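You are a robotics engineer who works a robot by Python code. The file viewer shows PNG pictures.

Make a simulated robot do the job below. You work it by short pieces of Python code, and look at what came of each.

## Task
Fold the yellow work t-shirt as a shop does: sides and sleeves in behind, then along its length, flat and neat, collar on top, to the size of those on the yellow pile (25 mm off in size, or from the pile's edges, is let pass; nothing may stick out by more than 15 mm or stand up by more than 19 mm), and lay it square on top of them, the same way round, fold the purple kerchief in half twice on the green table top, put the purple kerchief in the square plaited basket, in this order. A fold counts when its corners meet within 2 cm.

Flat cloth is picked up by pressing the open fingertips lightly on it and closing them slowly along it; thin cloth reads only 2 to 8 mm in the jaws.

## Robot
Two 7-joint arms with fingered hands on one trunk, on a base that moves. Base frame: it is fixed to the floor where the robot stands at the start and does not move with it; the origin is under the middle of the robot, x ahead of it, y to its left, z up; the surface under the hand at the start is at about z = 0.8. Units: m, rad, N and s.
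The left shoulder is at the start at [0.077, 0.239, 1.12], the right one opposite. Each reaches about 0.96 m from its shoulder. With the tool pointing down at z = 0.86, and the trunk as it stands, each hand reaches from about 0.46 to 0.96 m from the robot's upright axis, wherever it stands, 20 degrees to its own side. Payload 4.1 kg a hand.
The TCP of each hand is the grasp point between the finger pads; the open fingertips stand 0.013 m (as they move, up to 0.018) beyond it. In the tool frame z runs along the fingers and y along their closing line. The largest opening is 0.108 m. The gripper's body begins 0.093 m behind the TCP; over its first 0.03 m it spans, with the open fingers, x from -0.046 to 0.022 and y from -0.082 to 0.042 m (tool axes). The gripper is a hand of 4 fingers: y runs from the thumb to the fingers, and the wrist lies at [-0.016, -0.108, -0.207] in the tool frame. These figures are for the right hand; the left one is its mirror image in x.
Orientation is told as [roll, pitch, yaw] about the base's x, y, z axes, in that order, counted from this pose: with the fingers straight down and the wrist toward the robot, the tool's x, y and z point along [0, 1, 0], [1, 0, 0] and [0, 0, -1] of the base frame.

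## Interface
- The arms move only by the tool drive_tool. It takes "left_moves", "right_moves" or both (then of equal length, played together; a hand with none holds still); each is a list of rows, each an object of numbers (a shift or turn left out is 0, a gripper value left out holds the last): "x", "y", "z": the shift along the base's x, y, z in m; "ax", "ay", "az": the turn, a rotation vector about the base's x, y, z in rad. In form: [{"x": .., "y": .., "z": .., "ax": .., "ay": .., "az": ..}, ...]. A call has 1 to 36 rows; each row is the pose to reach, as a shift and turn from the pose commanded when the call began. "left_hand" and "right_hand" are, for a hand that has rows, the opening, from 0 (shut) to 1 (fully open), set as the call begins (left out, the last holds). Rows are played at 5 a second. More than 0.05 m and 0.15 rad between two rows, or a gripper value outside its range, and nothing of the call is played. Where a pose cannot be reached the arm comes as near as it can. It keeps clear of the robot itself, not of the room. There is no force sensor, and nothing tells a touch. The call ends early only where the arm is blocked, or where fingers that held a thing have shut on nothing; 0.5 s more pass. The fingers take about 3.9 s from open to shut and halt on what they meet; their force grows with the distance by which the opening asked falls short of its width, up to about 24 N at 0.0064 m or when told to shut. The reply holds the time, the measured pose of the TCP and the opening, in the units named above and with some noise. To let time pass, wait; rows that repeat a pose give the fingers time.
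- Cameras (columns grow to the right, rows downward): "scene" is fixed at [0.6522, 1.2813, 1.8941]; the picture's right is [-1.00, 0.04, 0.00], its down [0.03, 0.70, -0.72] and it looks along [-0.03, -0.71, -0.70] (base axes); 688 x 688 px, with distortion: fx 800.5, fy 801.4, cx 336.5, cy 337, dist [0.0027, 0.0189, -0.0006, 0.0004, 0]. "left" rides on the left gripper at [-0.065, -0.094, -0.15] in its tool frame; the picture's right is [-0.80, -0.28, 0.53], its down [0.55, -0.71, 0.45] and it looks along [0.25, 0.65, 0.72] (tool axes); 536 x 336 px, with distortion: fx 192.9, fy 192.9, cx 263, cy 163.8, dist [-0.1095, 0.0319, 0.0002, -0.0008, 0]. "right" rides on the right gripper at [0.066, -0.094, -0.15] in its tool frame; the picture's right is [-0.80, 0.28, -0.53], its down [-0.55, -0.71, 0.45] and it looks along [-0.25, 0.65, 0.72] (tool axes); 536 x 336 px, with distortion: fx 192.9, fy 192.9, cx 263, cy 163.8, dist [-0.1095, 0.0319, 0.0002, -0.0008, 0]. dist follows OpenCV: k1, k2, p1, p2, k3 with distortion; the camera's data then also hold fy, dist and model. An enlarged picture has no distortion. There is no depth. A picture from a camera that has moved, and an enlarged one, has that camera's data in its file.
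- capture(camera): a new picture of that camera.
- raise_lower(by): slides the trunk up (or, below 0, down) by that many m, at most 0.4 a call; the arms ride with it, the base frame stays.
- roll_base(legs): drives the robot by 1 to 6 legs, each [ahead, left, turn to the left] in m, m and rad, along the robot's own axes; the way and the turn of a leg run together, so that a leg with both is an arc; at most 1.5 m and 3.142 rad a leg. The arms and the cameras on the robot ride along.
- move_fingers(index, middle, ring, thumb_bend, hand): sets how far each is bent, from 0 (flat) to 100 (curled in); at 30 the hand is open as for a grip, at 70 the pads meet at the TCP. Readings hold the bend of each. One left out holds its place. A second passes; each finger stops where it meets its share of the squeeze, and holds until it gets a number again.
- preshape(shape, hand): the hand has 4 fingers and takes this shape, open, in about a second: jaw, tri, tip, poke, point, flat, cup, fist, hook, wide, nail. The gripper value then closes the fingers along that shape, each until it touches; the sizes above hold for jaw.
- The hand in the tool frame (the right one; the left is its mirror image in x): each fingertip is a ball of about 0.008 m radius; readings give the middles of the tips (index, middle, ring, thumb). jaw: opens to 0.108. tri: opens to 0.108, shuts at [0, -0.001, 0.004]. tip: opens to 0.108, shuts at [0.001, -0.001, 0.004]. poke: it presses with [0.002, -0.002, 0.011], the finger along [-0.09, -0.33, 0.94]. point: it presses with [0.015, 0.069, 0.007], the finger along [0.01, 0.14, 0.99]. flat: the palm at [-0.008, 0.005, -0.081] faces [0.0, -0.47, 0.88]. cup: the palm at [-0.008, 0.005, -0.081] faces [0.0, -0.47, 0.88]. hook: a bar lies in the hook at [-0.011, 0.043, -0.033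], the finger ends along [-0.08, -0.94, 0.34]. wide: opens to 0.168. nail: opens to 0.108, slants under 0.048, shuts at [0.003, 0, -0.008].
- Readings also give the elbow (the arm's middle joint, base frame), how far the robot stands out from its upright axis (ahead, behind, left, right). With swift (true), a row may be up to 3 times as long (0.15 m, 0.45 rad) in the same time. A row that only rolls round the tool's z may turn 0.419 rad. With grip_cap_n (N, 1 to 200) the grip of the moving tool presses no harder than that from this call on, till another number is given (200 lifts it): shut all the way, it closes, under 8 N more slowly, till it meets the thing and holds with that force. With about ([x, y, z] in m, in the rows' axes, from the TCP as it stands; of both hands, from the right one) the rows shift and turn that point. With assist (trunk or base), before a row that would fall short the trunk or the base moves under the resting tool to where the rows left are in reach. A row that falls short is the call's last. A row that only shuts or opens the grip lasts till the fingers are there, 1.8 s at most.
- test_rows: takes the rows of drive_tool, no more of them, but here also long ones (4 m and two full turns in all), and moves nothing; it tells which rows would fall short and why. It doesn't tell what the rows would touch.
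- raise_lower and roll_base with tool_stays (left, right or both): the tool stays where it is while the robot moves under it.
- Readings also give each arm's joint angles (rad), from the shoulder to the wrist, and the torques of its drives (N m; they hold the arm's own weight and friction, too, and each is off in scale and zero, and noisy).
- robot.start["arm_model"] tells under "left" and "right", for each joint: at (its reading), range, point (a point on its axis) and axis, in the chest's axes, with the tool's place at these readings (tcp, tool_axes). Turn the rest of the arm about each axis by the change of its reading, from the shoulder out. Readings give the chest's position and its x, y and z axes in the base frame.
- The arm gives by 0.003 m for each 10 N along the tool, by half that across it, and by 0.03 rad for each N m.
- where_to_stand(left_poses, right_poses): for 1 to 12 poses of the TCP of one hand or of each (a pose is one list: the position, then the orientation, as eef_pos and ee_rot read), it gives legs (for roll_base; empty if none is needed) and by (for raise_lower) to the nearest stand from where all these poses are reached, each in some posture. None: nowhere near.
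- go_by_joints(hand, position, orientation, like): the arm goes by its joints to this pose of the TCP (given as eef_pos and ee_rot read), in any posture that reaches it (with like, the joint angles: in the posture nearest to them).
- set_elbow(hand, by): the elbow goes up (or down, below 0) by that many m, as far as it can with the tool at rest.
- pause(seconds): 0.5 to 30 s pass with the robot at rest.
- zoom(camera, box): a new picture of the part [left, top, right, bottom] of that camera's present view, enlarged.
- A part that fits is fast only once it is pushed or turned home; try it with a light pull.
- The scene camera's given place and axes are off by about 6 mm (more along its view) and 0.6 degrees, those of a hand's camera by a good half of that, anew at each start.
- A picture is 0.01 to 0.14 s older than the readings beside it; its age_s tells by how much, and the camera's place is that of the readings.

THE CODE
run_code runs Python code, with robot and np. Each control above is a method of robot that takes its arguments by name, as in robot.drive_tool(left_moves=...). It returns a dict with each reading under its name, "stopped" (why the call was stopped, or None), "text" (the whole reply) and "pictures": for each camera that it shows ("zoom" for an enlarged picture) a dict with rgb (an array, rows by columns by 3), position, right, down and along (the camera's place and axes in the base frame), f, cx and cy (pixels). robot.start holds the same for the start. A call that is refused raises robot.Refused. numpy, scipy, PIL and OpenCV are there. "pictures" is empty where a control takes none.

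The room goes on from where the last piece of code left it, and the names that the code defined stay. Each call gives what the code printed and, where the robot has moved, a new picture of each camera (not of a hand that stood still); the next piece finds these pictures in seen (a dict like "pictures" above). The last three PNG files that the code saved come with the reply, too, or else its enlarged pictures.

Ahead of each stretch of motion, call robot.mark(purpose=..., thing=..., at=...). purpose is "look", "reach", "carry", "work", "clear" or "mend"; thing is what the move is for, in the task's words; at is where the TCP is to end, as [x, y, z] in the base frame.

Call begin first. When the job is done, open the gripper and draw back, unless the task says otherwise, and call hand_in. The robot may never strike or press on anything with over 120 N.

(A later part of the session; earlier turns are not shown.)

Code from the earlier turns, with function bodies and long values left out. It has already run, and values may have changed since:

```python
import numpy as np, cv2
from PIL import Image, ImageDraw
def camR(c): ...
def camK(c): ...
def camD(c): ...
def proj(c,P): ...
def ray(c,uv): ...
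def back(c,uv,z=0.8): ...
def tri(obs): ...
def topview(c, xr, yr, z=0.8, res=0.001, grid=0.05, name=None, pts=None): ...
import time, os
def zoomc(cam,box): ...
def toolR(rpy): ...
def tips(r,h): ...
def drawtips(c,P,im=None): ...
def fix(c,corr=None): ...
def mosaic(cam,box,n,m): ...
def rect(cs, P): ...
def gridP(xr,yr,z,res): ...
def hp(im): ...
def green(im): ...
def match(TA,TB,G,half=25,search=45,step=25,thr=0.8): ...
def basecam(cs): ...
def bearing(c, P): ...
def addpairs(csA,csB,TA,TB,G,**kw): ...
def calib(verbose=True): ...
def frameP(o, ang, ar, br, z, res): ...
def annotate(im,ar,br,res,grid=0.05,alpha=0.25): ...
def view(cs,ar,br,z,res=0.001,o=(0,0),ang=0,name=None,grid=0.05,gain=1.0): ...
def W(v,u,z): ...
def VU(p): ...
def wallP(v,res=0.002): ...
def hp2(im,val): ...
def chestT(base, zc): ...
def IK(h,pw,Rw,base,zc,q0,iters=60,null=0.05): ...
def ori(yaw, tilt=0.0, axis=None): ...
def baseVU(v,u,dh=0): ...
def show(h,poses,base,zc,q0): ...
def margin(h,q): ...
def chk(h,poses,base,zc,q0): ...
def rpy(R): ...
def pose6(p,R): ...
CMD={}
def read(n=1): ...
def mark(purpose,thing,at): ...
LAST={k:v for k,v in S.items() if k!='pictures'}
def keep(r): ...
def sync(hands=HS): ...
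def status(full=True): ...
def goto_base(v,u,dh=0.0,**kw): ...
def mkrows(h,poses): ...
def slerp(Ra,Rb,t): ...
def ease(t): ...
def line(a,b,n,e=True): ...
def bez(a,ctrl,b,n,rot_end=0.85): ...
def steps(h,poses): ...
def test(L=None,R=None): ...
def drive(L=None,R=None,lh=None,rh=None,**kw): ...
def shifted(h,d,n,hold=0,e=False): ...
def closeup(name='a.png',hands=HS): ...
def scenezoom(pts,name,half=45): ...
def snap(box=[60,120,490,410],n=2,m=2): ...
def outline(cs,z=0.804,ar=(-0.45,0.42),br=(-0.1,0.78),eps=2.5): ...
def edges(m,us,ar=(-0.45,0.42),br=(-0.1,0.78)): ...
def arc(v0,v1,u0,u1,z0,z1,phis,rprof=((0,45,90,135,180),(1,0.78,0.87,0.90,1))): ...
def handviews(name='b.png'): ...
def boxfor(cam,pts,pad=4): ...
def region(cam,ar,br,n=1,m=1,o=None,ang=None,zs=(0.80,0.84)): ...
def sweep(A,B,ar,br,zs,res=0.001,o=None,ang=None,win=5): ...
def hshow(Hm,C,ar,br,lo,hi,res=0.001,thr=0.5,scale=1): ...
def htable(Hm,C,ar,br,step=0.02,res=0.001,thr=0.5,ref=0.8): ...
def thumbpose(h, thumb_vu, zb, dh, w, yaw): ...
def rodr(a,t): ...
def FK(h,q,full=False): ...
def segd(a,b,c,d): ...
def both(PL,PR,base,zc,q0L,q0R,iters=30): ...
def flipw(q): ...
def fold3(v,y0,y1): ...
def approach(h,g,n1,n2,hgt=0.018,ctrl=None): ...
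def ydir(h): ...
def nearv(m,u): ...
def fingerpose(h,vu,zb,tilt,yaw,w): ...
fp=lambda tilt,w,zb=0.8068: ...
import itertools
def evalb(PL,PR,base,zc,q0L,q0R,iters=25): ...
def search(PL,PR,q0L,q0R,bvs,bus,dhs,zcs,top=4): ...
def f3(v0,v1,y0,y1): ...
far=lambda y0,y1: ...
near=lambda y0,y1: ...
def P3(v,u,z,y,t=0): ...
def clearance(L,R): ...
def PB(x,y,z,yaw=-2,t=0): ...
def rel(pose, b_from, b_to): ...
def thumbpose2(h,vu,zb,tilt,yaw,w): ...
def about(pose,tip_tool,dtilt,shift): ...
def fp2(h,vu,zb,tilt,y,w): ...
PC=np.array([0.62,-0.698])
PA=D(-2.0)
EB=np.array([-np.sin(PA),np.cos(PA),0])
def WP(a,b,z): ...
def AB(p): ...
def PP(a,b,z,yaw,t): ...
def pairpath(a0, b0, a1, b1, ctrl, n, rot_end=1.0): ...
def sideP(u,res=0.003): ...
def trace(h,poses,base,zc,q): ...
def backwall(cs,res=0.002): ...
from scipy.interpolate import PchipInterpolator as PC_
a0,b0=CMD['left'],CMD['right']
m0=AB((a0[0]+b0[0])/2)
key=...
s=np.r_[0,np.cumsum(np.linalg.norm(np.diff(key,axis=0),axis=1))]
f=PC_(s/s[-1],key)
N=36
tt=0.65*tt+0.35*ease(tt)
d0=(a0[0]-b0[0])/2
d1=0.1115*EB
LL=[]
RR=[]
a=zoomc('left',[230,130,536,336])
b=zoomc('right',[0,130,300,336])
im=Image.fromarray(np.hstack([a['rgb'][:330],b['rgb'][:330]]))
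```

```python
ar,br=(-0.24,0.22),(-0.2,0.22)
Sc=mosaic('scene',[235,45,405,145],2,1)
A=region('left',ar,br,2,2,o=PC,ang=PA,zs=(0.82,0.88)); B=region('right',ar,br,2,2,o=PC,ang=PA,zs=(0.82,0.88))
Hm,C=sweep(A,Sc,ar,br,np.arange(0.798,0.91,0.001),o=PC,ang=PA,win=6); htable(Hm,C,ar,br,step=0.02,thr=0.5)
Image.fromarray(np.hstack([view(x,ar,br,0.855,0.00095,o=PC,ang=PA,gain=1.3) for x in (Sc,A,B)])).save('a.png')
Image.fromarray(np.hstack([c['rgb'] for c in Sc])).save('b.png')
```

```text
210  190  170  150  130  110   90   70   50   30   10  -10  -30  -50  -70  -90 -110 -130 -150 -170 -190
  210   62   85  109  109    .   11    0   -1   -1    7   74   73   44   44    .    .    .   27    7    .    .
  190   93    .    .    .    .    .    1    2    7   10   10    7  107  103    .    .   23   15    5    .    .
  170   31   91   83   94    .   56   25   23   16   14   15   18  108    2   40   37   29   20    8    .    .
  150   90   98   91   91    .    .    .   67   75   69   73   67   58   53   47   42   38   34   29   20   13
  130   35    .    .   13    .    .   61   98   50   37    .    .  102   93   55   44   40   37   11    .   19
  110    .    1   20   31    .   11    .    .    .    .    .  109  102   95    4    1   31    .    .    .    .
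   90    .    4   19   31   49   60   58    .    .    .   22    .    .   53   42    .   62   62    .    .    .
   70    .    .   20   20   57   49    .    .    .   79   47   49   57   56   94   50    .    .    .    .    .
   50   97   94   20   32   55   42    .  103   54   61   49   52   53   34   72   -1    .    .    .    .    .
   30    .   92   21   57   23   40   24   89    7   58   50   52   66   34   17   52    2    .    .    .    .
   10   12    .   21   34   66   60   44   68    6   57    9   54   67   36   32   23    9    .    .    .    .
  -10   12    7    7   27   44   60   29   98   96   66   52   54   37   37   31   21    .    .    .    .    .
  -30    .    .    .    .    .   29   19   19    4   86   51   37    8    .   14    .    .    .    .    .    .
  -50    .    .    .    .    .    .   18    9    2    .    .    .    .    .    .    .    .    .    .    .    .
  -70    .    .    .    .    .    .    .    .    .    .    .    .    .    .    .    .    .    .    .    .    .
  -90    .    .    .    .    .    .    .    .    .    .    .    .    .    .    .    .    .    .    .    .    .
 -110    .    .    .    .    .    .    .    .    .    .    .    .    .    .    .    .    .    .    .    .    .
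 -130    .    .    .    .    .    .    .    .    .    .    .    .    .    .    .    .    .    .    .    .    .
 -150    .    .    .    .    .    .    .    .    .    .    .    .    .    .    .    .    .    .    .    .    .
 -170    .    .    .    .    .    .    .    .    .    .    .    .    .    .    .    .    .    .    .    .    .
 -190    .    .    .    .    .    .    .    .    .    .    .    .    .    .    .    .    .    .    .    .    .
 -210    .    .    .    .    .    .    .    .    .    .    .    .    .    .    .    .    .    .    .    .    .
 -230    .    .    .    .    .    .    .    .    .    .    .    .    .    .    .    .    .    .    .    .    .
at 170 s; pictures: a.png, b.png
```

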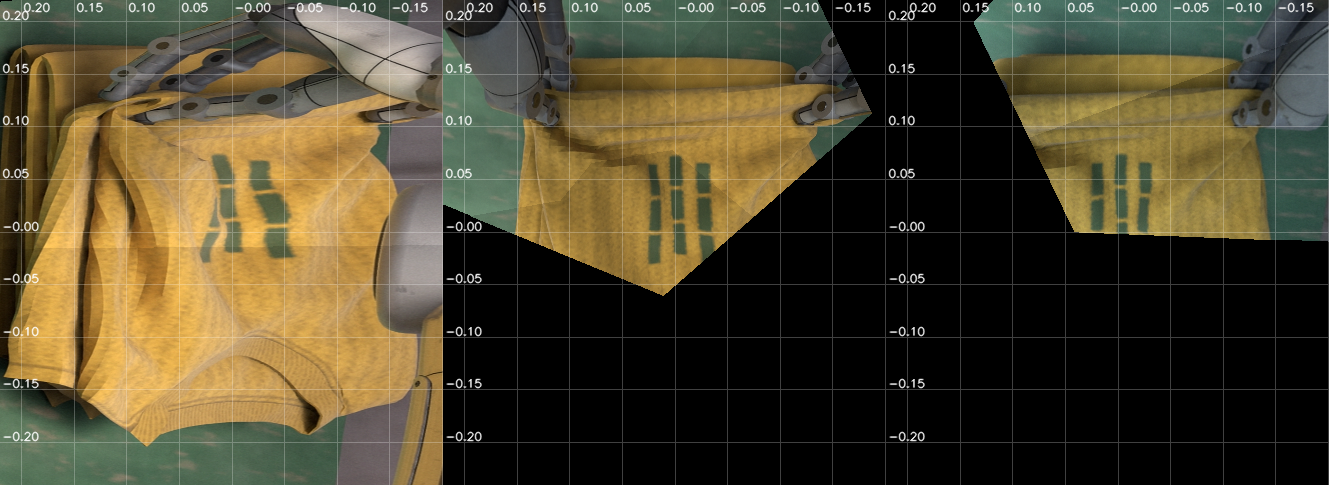

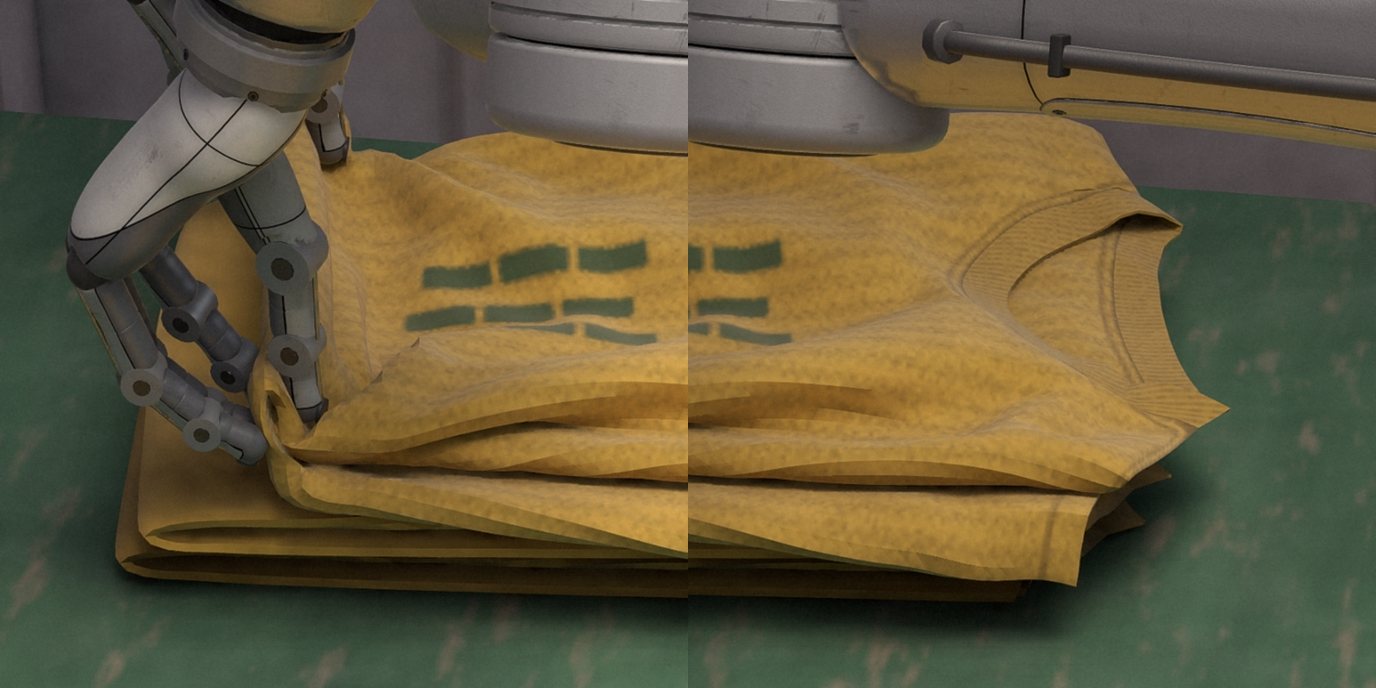

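```python
def abpath(key,N,tilts,w=0.65,yl=-7,yr=-15,half=0.1115,skew=0.0):
    key=np.array(key,float); s=np.r_[0,np.cumsum(np.linalg.norm(np.diff(key,axis=0),axis=1))]; s/=s[-1]; f=PC_(s,key); g=PC_(s,tilts)
    tt=np.arange(1,N+1)/N; tt=w*tt+(1-w)*ease(tt); L=[];R=[]
    for t in tt:
        a,b,z=f(t); L.append(PP(a+skew,b+half,z,yl,g(t))); R.append(PP(a-skew,b-half,z,yr,g(t)))
    return L,R
L,R=abpath([[0.122,0,0.875],[0.06,0,0.96],[-0.06,0,1.08],[-0.18,0,1.16],[-0.265,0,1.17]],30,[0.33,0.28,0.22,0.17,0.15])
if test(L,R):
    mark('mend','yellow work t-shirt',L[-1][0])
    drive(L,R); status(); print(LAST['stands out'])
    time.sleep(1.5)
    zh=zoomc('scene',[320,0,470,150]); Image.fromarray(zh['rgb']).save('a.png')
```

```text
L steps [0.02  0.007]
R steps [0.02  0.007]
every row is in reach
t 176.4 stopped None base vu [-0.5274 -0.0152] dh 0.022 chest z 1.1979
  left vu [-0.2313 -0.2132] z 1.1696 rot [-0.019  0.152 -0.161] w 0.0 err [ 0.0002 -0.0004 -0.0004] tipz [1.1572 1.1555 1.1592 1.1598]
     q [2.278, 0.272, -1.18, 2.147, 1.777, -1.564, 2.402] elbow [0.49, -0.275, 1.467] tq [12.0, 12.22, 6.98, -5.58, -1.45, -0.38, -0.03]
  right vu [-0.1961 -0.4337] z 1.1692 rot [-0.037  0.145 -0.297] w 0.0 err [ 0.0005 -0.0006 -0.0008] tipz [1.155  1.1549 1.1608 1.1597]
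     q [2.36, 2.281, -1.777, 2.286, -1.454, 1.635, -2.583] elbow [0.006, -0.92, 1.253] tq [3.55, -12.76, 7.83, -4.2, 0.49, -0.58, -0.29]
[0.46, 0.29, 0.31, 0.68]
at 178 s; pictures: scene, right, left, a.png
```

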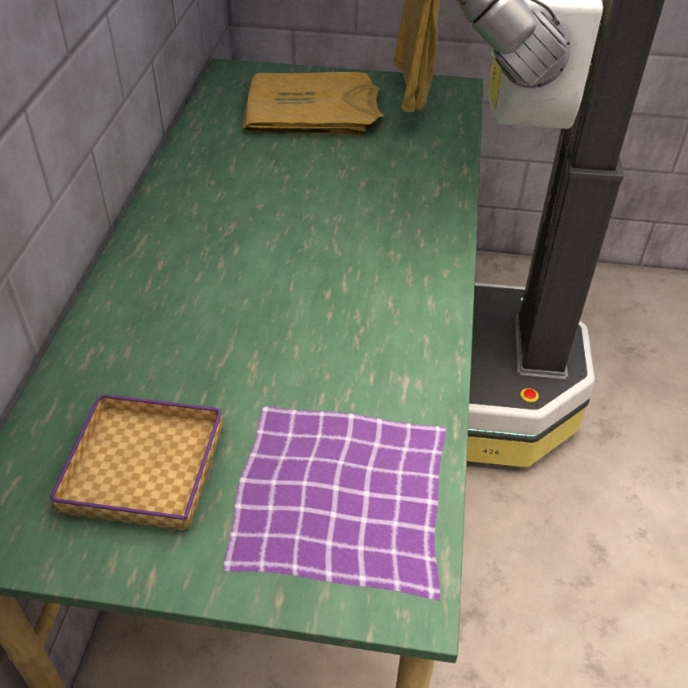

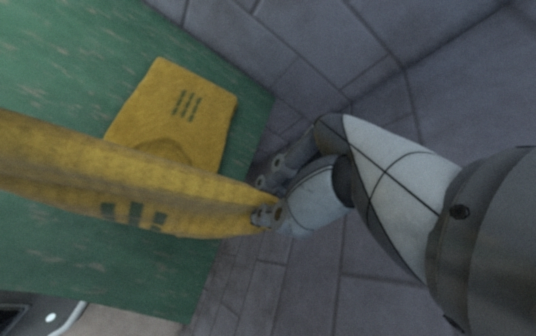

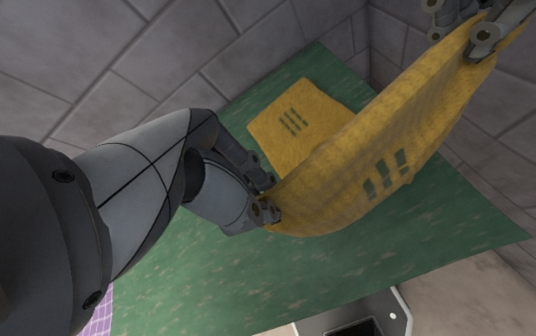

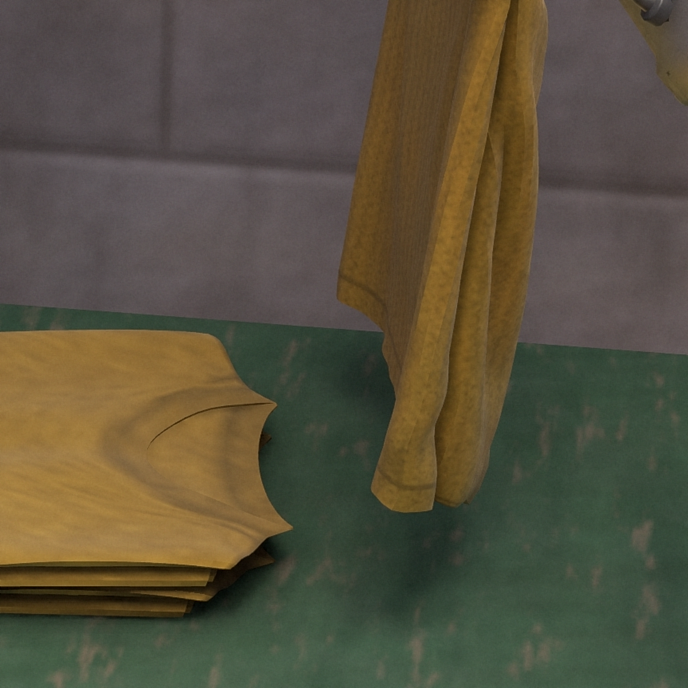

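```python
def onb(c,uv,b):
    f=fix(c); d=ray(f,uv)[0]; t=(b-AB(f['position'])[1])/(d@EB); P=f['position']+t*d; return np.r_[AB(P),P[2]]
for nm,uv,b in (('hem L',(402,512),0.135),('hem L fwd',(372,490),0.115),('shoulder L',(455,507),0.13),('hem R',(338,298),-0.125),('hem mid',(383,345),0.0),('bulge',(538,160),0.0),('tip',(469,503),0.08)):
    print(nm,onb(zh,uv,b))
zh2=zoomc('scene',[385,30,455,125]); Image.fromarray(zh2['rgb']).save('a.png')
a=zoomc('left',[240,0,536,260]); b=zoomc('right',[0,90,290,260]); im=Image.fromarray(np.hstack([a['rgb'][:330],b['rgb'][:330]])); im.resize((im.width*5//4,im.height*5//4),Image.LANCZOS).save('b.png')
```

```text
hem L [-0.2378  0.135   0.8652]
hem L fwd [-0.2223  0.115   0.8676]
shoulder L [-0.2675  0.13    0.8656]
hem R [-0.2173 -0.125   0.863 ]
hem mid [-0.2342 -0.      0.8956]
bulge [-0.3129  0.      1.0046]
tip [-0.2814  0.08    0.8404]
at 178 s; pictures: a.png, b.png
```

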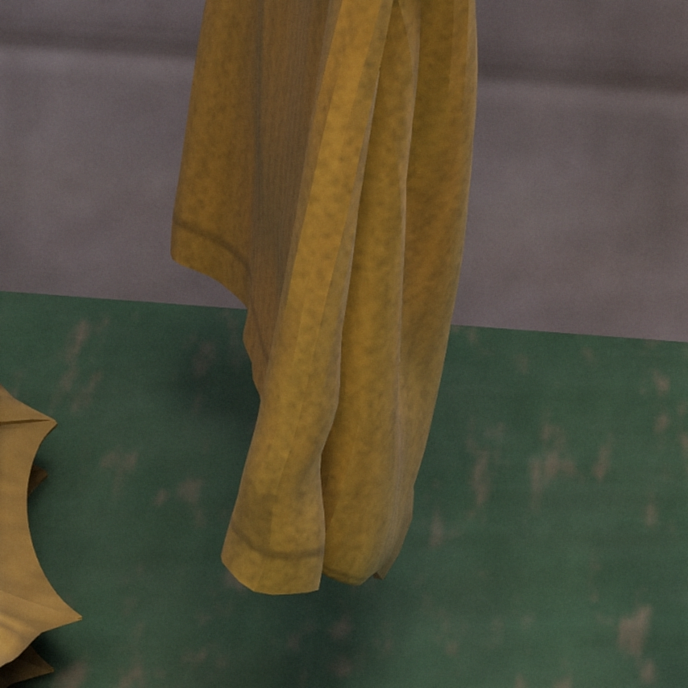

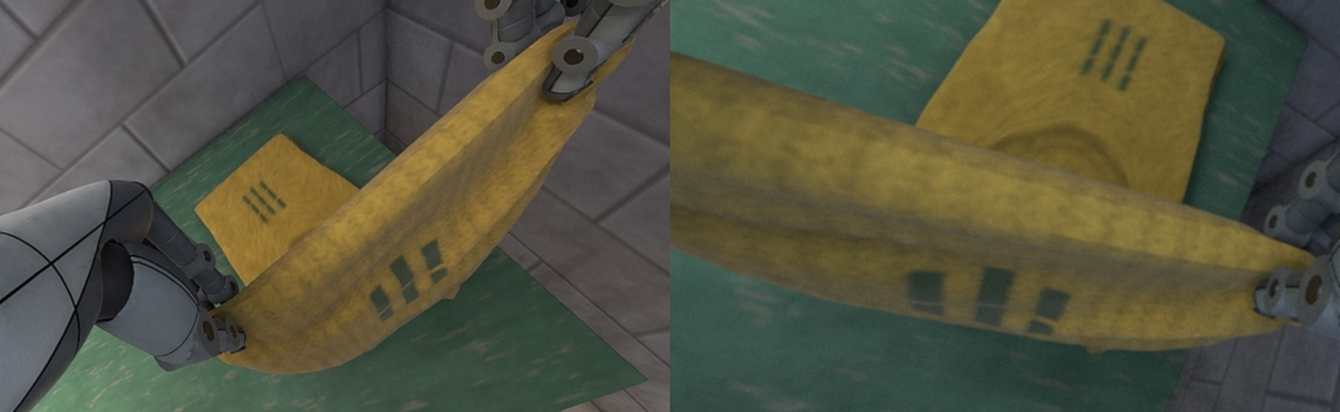

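```python
LL,RR=abpath([[-0.265,0,1.17],[-0.235,0,1.13],[-0.17,0,1.119],[-0.09,0,1.092],[-0.02,0,1.044],[0.042,0,0.991],[0.095,0,0.935],[0.138,0,0.877]],36,[0.15,0.17,0.2,0.25,0.3,0.33,0.36,0.38],w=0.7,yr=-16)
if test(LL,RR):
    mark('carry','yellow work t-shirt',LL[-1][0])
    drive(LL[:21],RR[:21]); status(False); print(AB(CMD['left'][0]))
    Image.fromarray(zoomc('scene',[270,0,430,150])['rgb']).save('a.png')
```

```text
L steps [0.017 0.01 ]
R steps [0.017 0.018]
every row is in reach
t 183.3 stopped None base vu [-0.5274 -0.0152] dh 0.022 chest z 1.1995
  left vu [ 0.0272 -0.1723] z 1.0298 rot [-0.042  0.309 -0.161] w 0.0 err [-0.0004 -0.0003 -0.0005] tipz [1.0182 1.0149 1.0187 1.0224]
  right vu [ 0.0628 -0.3926] z 1.0303 rot [-0.086  0.295 -0.326] w 0.0 err [ 0.0003 -0.0006 -0.    ] tipz [1.0154 1.0157 1.023  1.0232]
[-0.0027  0.1115]
at 183 s; pictures: scene, right, left, a.png
```

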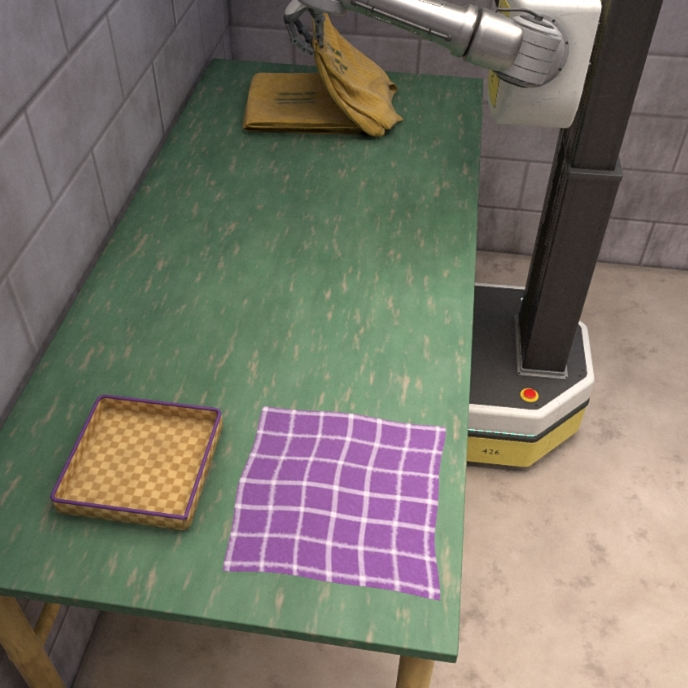

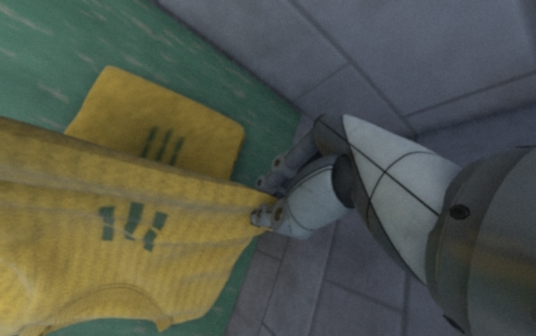

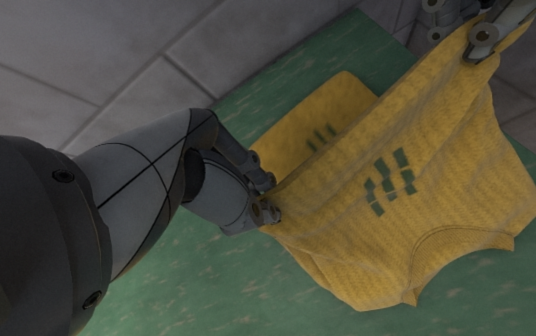

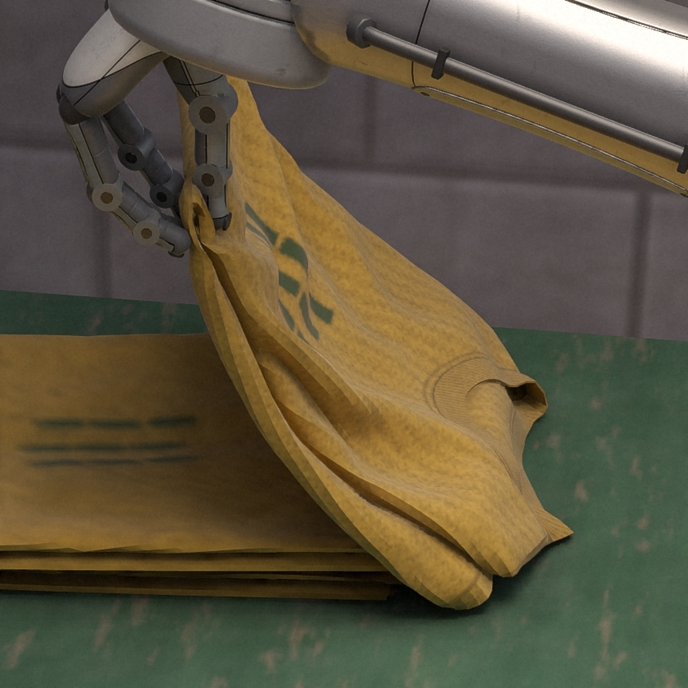

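```python
zh=zoomc('scene',[335,65,415,145]); Image.fromarray(zh['rgb']).save('a.png')
ar,br=(-0.26,0.0),(-0.2,0.22)
Sc=mosaic('scene',[300,30,415,145],1,1)
A=region('left',ar,br,2,2,o=PC,ang=PA,zs=(0.8,0.9)); B=region('right',ar,br,2,2,o=PC,ang=PA,zs=(0.8,0.9))
Hm,C=sweep(A,B,ar,br,np.arange(0.798,0.95,0.0015),o=PC,ang=PA,win=6); htable(Hm,C,ar,br,step=0.02,thr=0.5)
Image.fromarray(np.hstack([view(x,ar,br,0.83,0.00095,o=PC,ang=PA,gain=1.3) for x in (Sc,A,B)])).save('b.png')
```

```text
210  190  170  150  130  110   90   70   50   30   10  -10  -30  -50  -70  -90 -110 -130 -150 -170 -190
  -10   28   28    .    .    .    .    .    .    .    .    .    .   -2    .    .  127    .    .    .    .   92
  -30    .   20    .    .    .    .    .    .    .    .    .   70    .    .    .    .    .  139    .    .    .
  -50    .    .    .    .    .    .    .  142  139   82   71   68  148   52    .  118  148  137   95   73    .
  -70    .    .    .    .    .    .  134  122  107  107  104   -2  146   -2  121  121  131  143  139   82    .
  -90    .    .    .    .    .    .  112  107   97   92   91   89   97  101  100  106  119  122  118    .    .
 -110    .    .    .    .    .    .  107  100   88   80   77   77   85   85   88   95   98  103  104    .    .
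 -130    .    .    .    .    .    .    .   91   79   73   67   64   59   73   80   80   82   85   85    .    5
 -150    .    .    .    .    .    .   61   73   73   65   60   52   52   55   67   68   71   73   65    2   -2
 -170    .    .    .    .    .    .   58   62   64   64   52   50   50   52   53   61   62   62   49    .    .
 -190    .    .    .    .    .   -2   41   52   56   47   41   43   38   37   49   46   49   38   27    .    .
 -210    .    .    .    .    .   -2   -2   17   20   11   -1   14   20   16    2   26   26   10   -2    .    .
 -230    .    .    .    .    .    .    .   10    .   -2   -2   -2    2   -2   -2   -1   10   -2    .    .    .
 -250    .    .    .    .    .    .    .    .    .    .    .    .    .    .    .    .    .   -2    .    .    .
at 184 s; pictures: a.png, b.png
```

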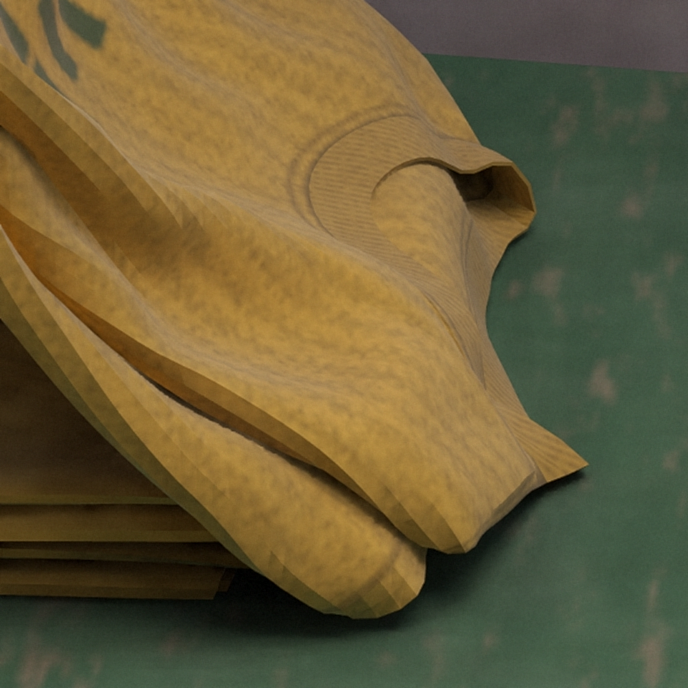

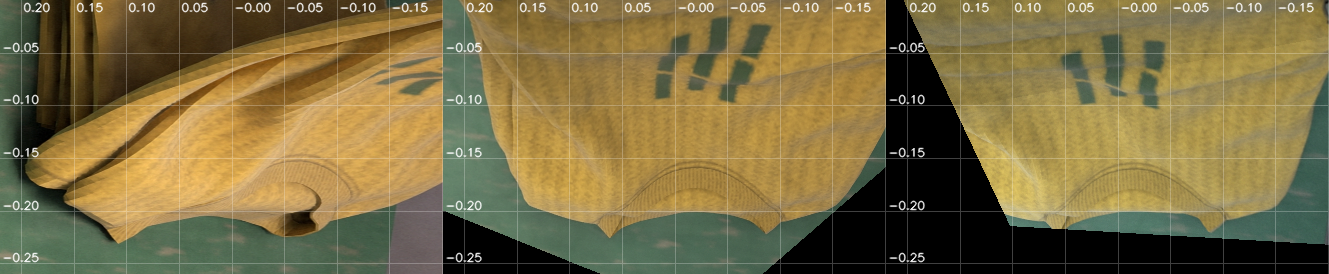

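```python
drive(LL[21:],RR[21:]); status(False); print(AB(CMD['left'][0]))
Sc=mosaic('scene',[235,45,405,145],2,1)
Image.fromarray(np.hstack([c['rgb'] for c in Sc])).save('b.png')
ar,br=(-0.24,0.22),(-0.2,0.22)
A=region('left',ar,br,2,2,o=PC,ang=PA,zs=(0.82,0.88)); B=region('right',ar,br,2,2,o=PC,ang=PA,zs=(0.82,0.88))
Image.fromarray(np.hstack([view(x,ar,br,0.855,0.00095,o=PC,ang=PA,gain=1.3) for x in (Sc,A,B)])).save('a.png')
```

```text
t 187.3 stopped None base vu [-0.5274 -0.0152] dh 0.022 chest z 1.1984
  left vu [ 0.1665 -0.1498] z 0.8762 rot [-0.045  0.374 -0.164] w 0.0 err [ 0.0001  0.0001 -0.0008] tipz [0.8646 0.8611 0.865  0.8698]
  right vu [ 0.2018 -0.3705] z 0.8769 rot [-0.106  0.365 -0.332] w 0.0 err [ 0.0004 -0.0005 -0.0001] tipz [0.8618 0.8622 0.8699 0.8709]
[0.138  0.1115]
at 188 s; pictures: scene, right, left, b.png, a.png
```

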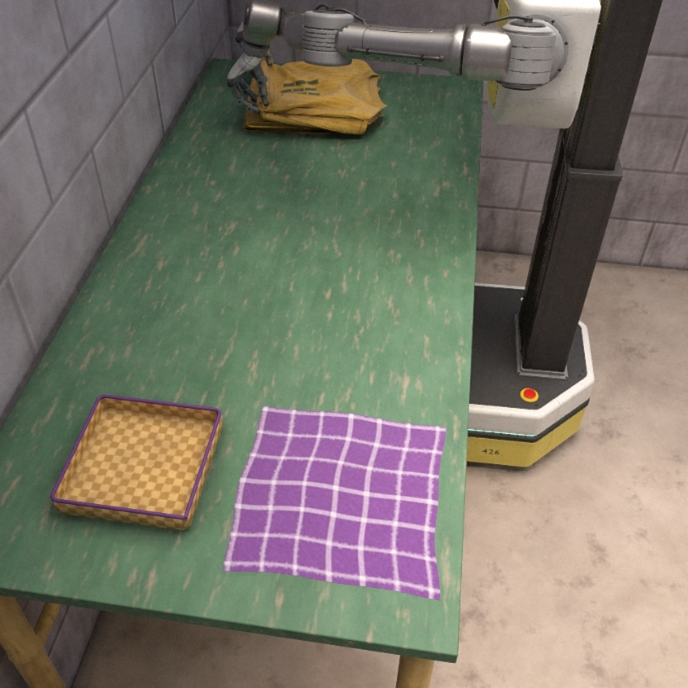

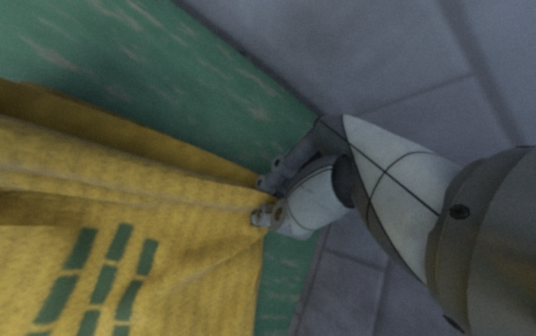

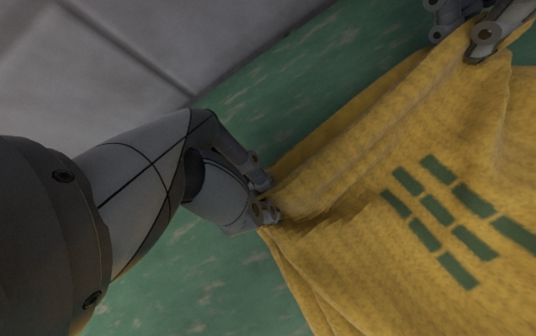

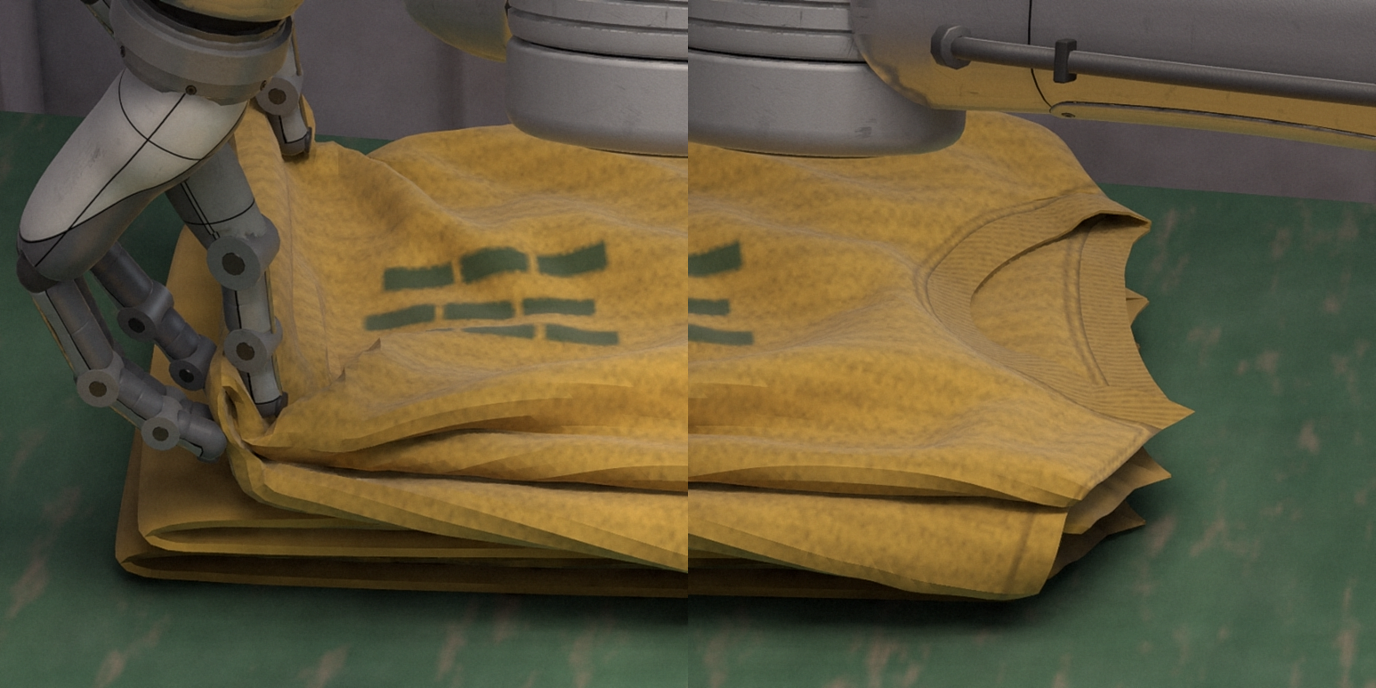

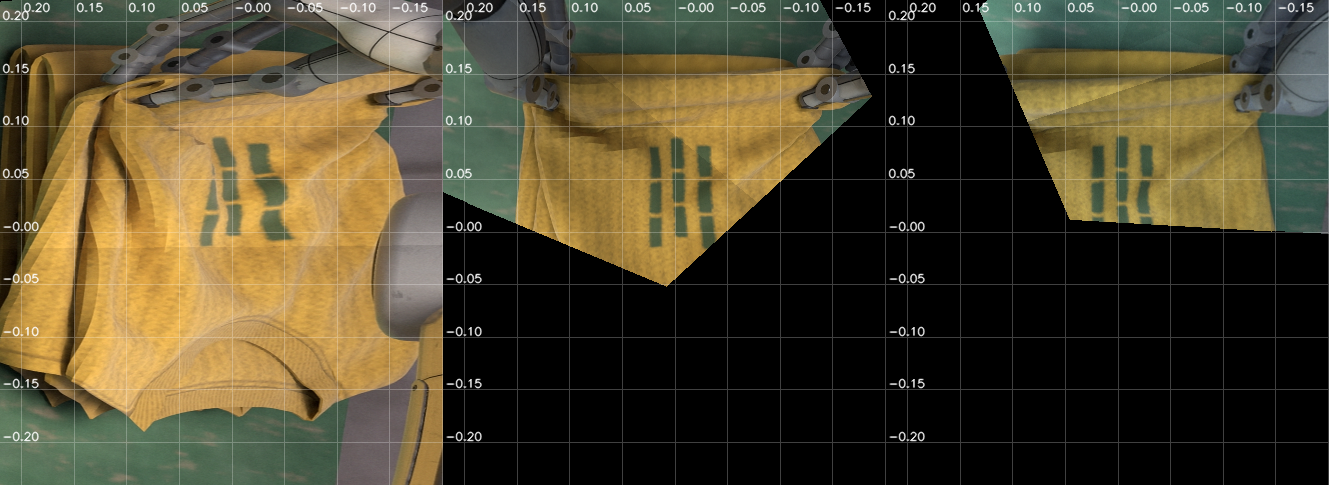

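```python
ar,br=(-0.02,0.18),(-0.16,0.2)
A=region('left',ar,br,3,2,o=PC,ang=PA,zs=(0.82,0.88)); B=region('right',ar,br,3,2,o=PC,ang=PA,zs=(0.82,0.88))
Hm,C=sweep(A,B,ar,br,np.arange(0.825,0.91,0.001),o=PC,ang=PA,win=4); htable(Hm,C,ar,br,step=0.015,thr=0.55)
a=zoomc('left',[240,190,420,336]); b=zoomc('right',[130,170,310,336]); im=Image.fromarray(np.hstack([a['rgb'][:330],b['rgb'][:330]])); im.resize((im.width*5//4,im.height*5//4),Image.LANCZOS).save('b.png')
```

```text
192  178  162  148  132  118  103   88   73   57   43   27   13   -3  -17  -32  -47  -62  -78  -92 -107 -122 -138 -152
  172    .    .    .    .    .   31   68   28   35   35   34   30   30   29   29   30   31   30   29   29   30   27   72    .
  158    .    .    .    .    .   33    .   47   51   53   60   62   54   59   59   56   57   53   54   88   91    .    .    .
  142    .    .    .    .    .   32   29   27   80   83   72   74   70   71   66   83   79   73   93   91   88    .   82   53
  128    .    .    .    .    .   25   30   31   72   95   95   96   96   94   95    .   65   93   68   71   70   60   53   48
  112    .    .    .    .    .    .   27   40   63   65    .   93   66   66   55   61   59   60   61   62   70   68   64    .
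   97    .    .    .    .    .    .    .    .   51   57   54   51   50   49   50   52   56   58   61   65   67   63   54    .
   82    .    .    .    .    .    .    .   36   42   59   61   55   50   49   52   55   59   61   70   71   66   60   37    .
   67    .    .    .    .    .    .    .    .   56   63   63   59   53   52   54   58   69   73   34   61    .    .    .   27
   52    .    .    .    .    .    .    .    .    .   26   59   59   98   54   55   60   70   66   61    .    .   37    .    .
   37    .    .    .    .    .    .    .    .    .    .   57   58   56   53   60   69   69   66    .    .    .    .    .    .
   22    .    .    .    .    .    .    .    .    .    .   53   56   56   53   61   69   69   41   35   29    .    .    .    .
    7    .    .    .    .    .    .    .    .    .    .    .   51   53   48   50    .   53   47    .    .    .    .    .    .
   -8    .    .    .    .    .    .    .    .    .    .    .    .    .    .    .   28   38   27   25    .    .    .    .    .
at 188 s; pictures: b.png
```

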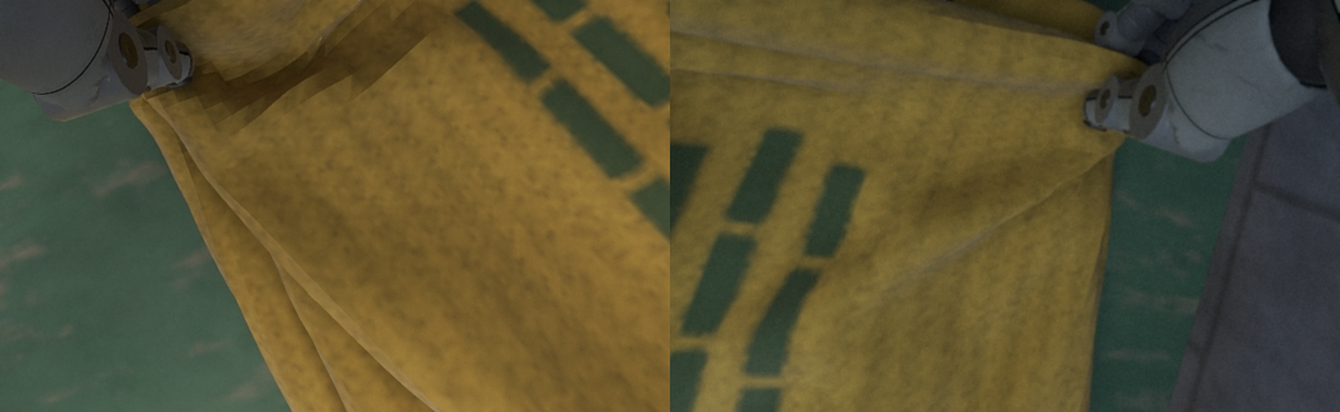

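```python
L,R=abpath([[0.138,0,0.877],[0.16,0,0.879],[0.185,0,0.888],[0.205,0,0.91],[0.205,0,0.945]],13,[0.38,0.34,0.27,0.15,0.0],w=0.9,yr=-16)
if test(L,R):
    mark('clear','yellow work t-shirt',L[-1][0])
    drive(L,R,0.24,0.24); status()
    Sc=mosaic('scene',[235,45,405,145],2,1)
    Image.fromarray(np.hstack([c['rgb'] for c in Sc])).save('b.png')
    ar,br=(-0.24,0.22),(-0.2,0.22)
    A=region('left',ar,br,2,2,o=PC,ang=PA,zs=(0.82,0.88)); B=region('right',ar,br,2,2,o=PC,ang=PA,zs=(0.82,0.88))
    Image.fromarray(np.hstack([view(x,ar,br,0.855,0.00095,o=PC,ang=PA,gain=1.3) for x in (Sc,A,B)])).save('a.png')
```

```text
L steps [0.01  0.039]
R steps [0.01  0.039]
every row is in reach
t 190.8 stopped None base vu [-0.5274 -0.0152] dh 0.022 chest z 1.1988
  left vu [ 0.2338 -0.1399] z 0.9438 rot [ 0.002  0.002 -0.155] w 0.0273 err [ 0.001  -0.0007 -0.0012] tipz [0.9327 0.9307 0.9345 0.9324]
     q [1.677, 0.208, -1.723, 1.204, 1.107, -1.079, 1.592] elbow [0.595, -0.2499, 1.236] tq [25.36, 9.62, 7.05, -2.91, -1.44, 0.08, 0.02]
  right vu [ 0.2683 -0.3596] z 0.9444 rot [ 0.003 -0.002 -0.312] w 0.0273 err [ 0.0008 -0.0001 -0.0006] tipz [0.932  0.9315 0.9352 0.9327]
     q [1.679, 1.038, -2.096, 1.147, -1.398, 0.532, -2.494] elbow [0.416, -0.84, 1.308] tq [25.46, 4.07, 7.87, -5.5, 0.75, -0.71, -0.4]
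at 191 s; pictures: scene, right, left, b.png, a.png
```

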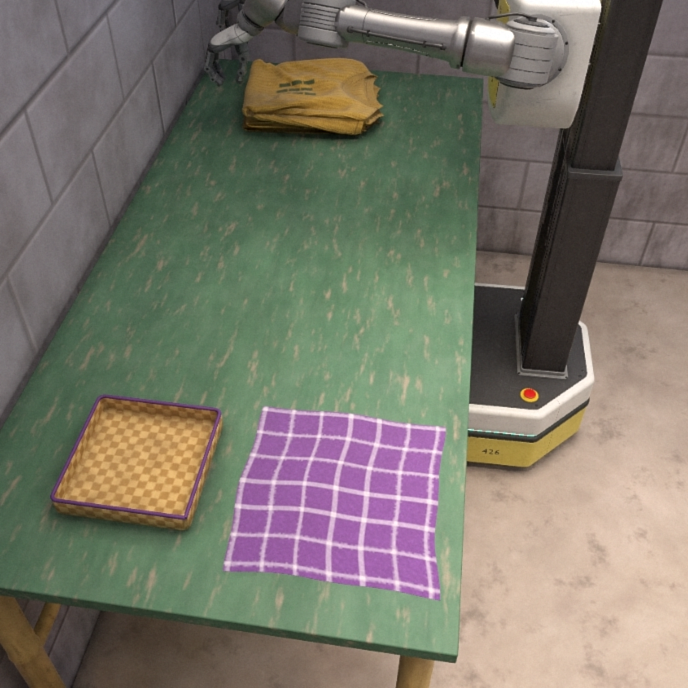

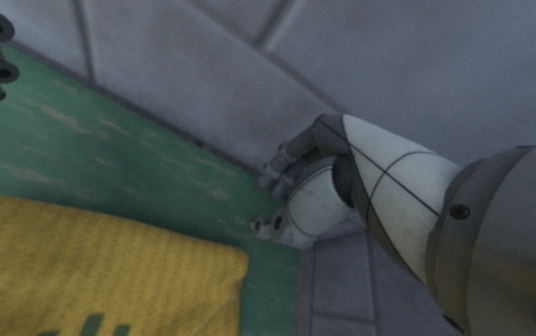

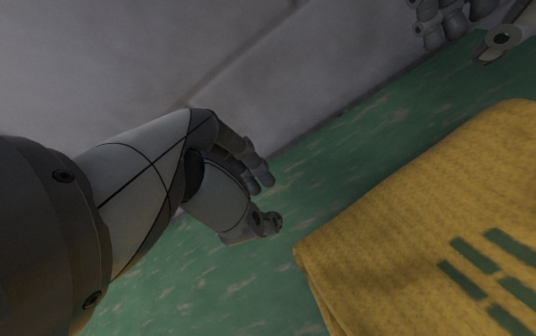

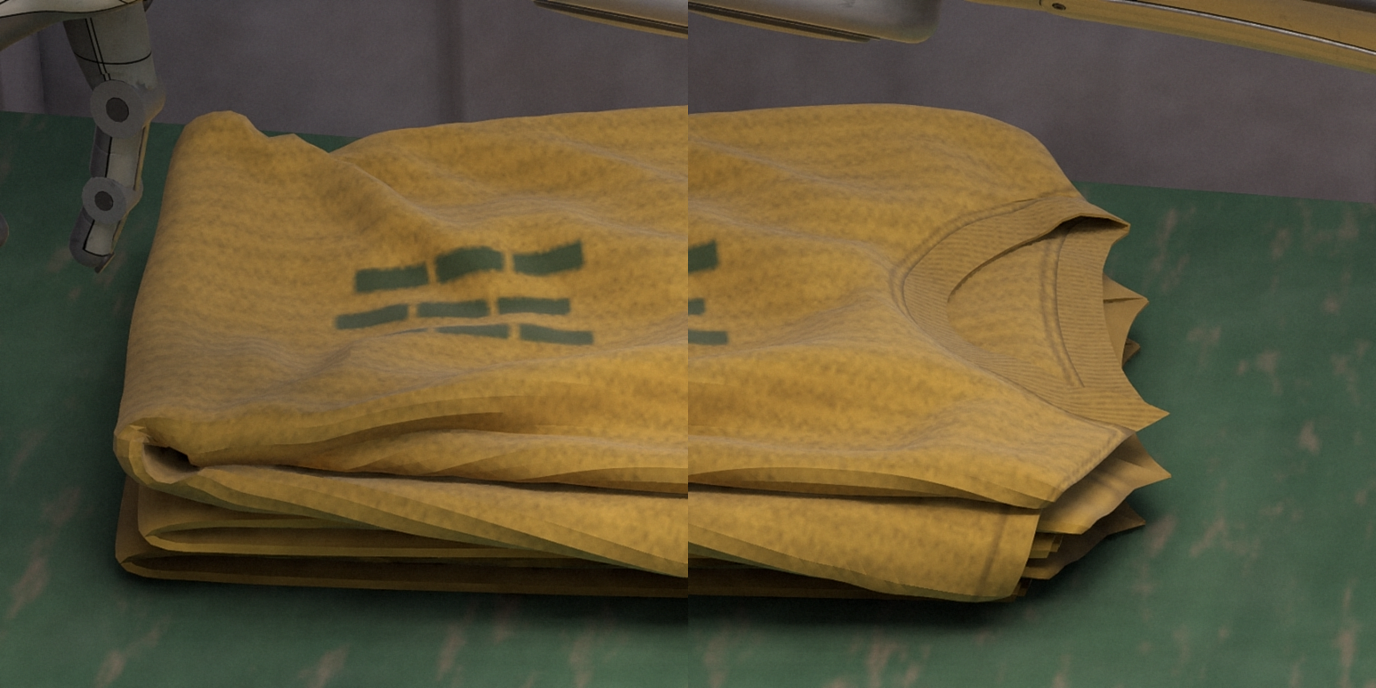

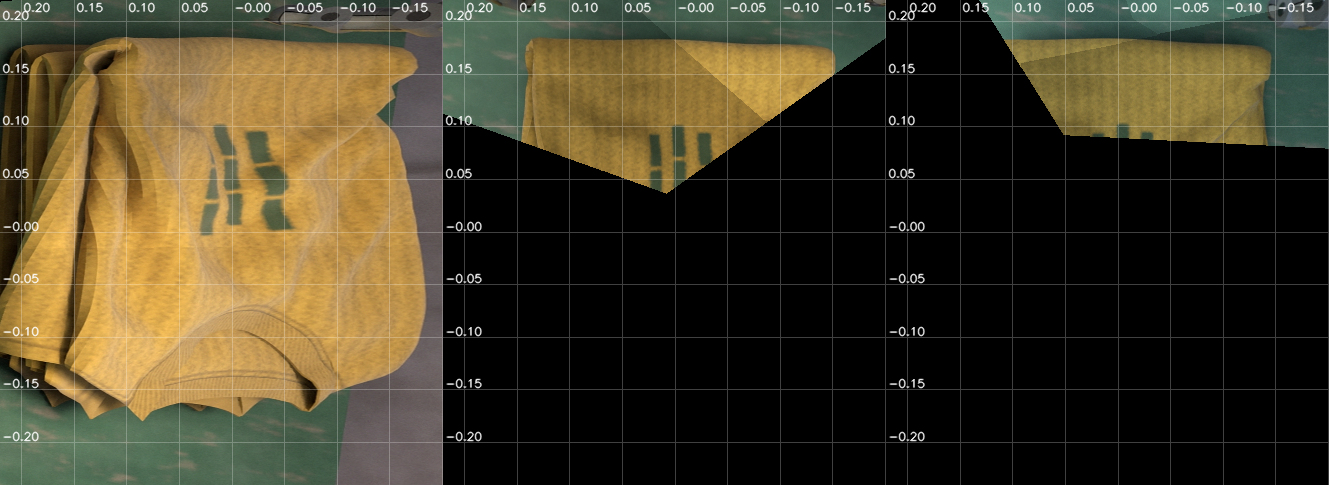

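```python
L,R=abpath([[0.205,0,0.945],[0.16,0.005,0.975],[0.03,0.02,0.995],[-0.09,0.03,1.0]],13,[0,0,0.03,0.05],yl=-7,yr=-16)
if test(L,R):
    mark('clear','yellow work t-shirt',L[-1][0])
    drive(L,R); status(); print(LAST['stands out'])
def pilescan(ar=(-0.22,0.21),br=(-0.19,0.2),cams=('left','right'),step=0.02,win=5):
    Sc=mosaic('scene',[235,45,405,145],2,1)
    X={h:region(h,ar,br,3,2,o=PC,ang=PA,zs=(0.82,0.88)) for h in cams}; X['scene']=Sc
    zs=np.arange(0.798,0.90,0.001); Hs=[];Cs=[]
    for p,q in itertools.combinations(X,2):
        Hm,C=sweep(X[p],X[q],ar,br,zs,o=PC,ang=PA,win=win); Hs.append(Hm);Cs.append(C)
    Hs=np.array(Hs);Cs=np.array(Cs); k=Cs.argmax(0); Hm=np.take_along_axis(Hs,k[None],0)[0]; C=Cs.max(0)
    htable(Hm,C,ar,br,step=step,thr=0.6)
    Image.fromarray(np.hstack([view(X[k],ar,br,0.85,0.0008,o=PC,ang=PA,gain=1.35) for k in cams]+[hshow(Hm,C,ar,br,0.825,0.885,thr=0.6,scale=1.25)[:len(np.arange(ar[1],ar[0],-0.0008))]])).save('a.png')
    return X,Hm,C
X,Hm,C=pilescan()
```

```text
L steps [0.028 0.008]
R steps [0.028 0.008]
every row is in reach
t 193.8 stopped None base vu [-0.5274 -0.0152] dh 0.022 chest z 1.1977
  left vu [-0.0631 -0.1562] z 0.9997 rot [-0.009  0.049 -0.154] w 0.0273 err [ 0.0003 -0.0004 -0.0003] tipz [0.9878 0.9855 0.9891 0.9894]
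     q [1.861, 0.323, -1.602, 2.155, 1.145, -1.51, 2.304] elbow [0.589, -0.229, 1.322] tq [18.05, 9.15, 8.1, -1.92, -1.45, -0.33, 0.08]
  right vu [-0.0283 -0.3762] z 1.0003 rot [-0.011  0.042 -0.316] w 0.0273 err [ 0.0002 -0.0001  0.0003] tipz [0.9868 0.9866 0.9905 0.9895]
     q [1.976, 1.716, -2.108, 2.197, -1.967, 0.894, -1.99] elbow [0.18, -0.929, 1.356] tq [12.84, -4.73, 8.71, -2.54, 0.29, -0.46, -0.34]
[0.55, 0.29, 0.3, 0.67]
       190  170  150  130  110   90   70   50   30   10  -10  -30  -50  -70  -90 -110 -130 -150 -170
  200   48    5   85   66   62   55   42   46   44   44   44   44   44   43   45   48   47   52   69
  180    1   13   67   72   67   63   57   57   57   54   56   56   56   56   59   60   64    .    .
  160   58    2   23   74   74   70   66   64   62   60   60   61   65   66   69   72   75   75    .
  140   73   11   32   27   74   70   68   65   57   53   55   58   62   64   68   73   78   47    .
  120   85   23   32   30   76   70   67   61   55   50   51   52   58   62   66   73   51   47    .
  100   53   23   32   30   75   73   67   61   54   49   49   54   60   64   72   68   13   58    .
   80   39   23   33   57   76   71   69   63   57   52   52   58   67   73   64   68   67   63    .
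   60   39   23   57   60   80   73   67   61   59   55   55   59   70   65   63   68   69   67   96
   40   37   34   53   62   76   77   67   58   58   56   57   69   70   66   63   69   72   71    .
   20   78   23   53   61   73   79   69   56   55   56   56   65   71   68   62   72   74   71   11
    0    2   23   48   63   62   79   75   61   55   54   56   68   71   67   64   73   72   71   10
  -20   91   23   49   62   58   33   70   62   57   55   61   71   68   66   71   70   72   71   45
  -40   31   33   38   62   57   59   77   69   64   59   64   70   66   70   69   67   73   73    .
  -60    1   35   43   62   57   60   76   74   70   65   62   65   61   67   66   66   68   97    .
  -80    1   21   36   64   58   60   69   70   66   64   54   53   53   63   65   67   68    8   36
 -100   14   19   36   64   62   60   62   60   55   51   48   47   52   56   62   66   67   66   65
 -120    6   19   34   61   59   57   57   55   52   49   49   47   48   52   54   59   63   62   58
 -140    7    6   45   54   54   51   50   49   46   43   43   44   45   45   54   57   62   54   -2
 -160    1    .   23   31   29   46   47   49   39   15   27   33   32   40   53   48   45    2   -2
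 -180    .    .    2   -2   -2    3   43   44    0    9   17   19   19   22   42    8    3    1    2
 -200    0   78    .   26    2    1    3    6   57   51   86   29    .    5   46   18   -1    1    2
at 194 s; pictures: scene, right, left, a.png
```

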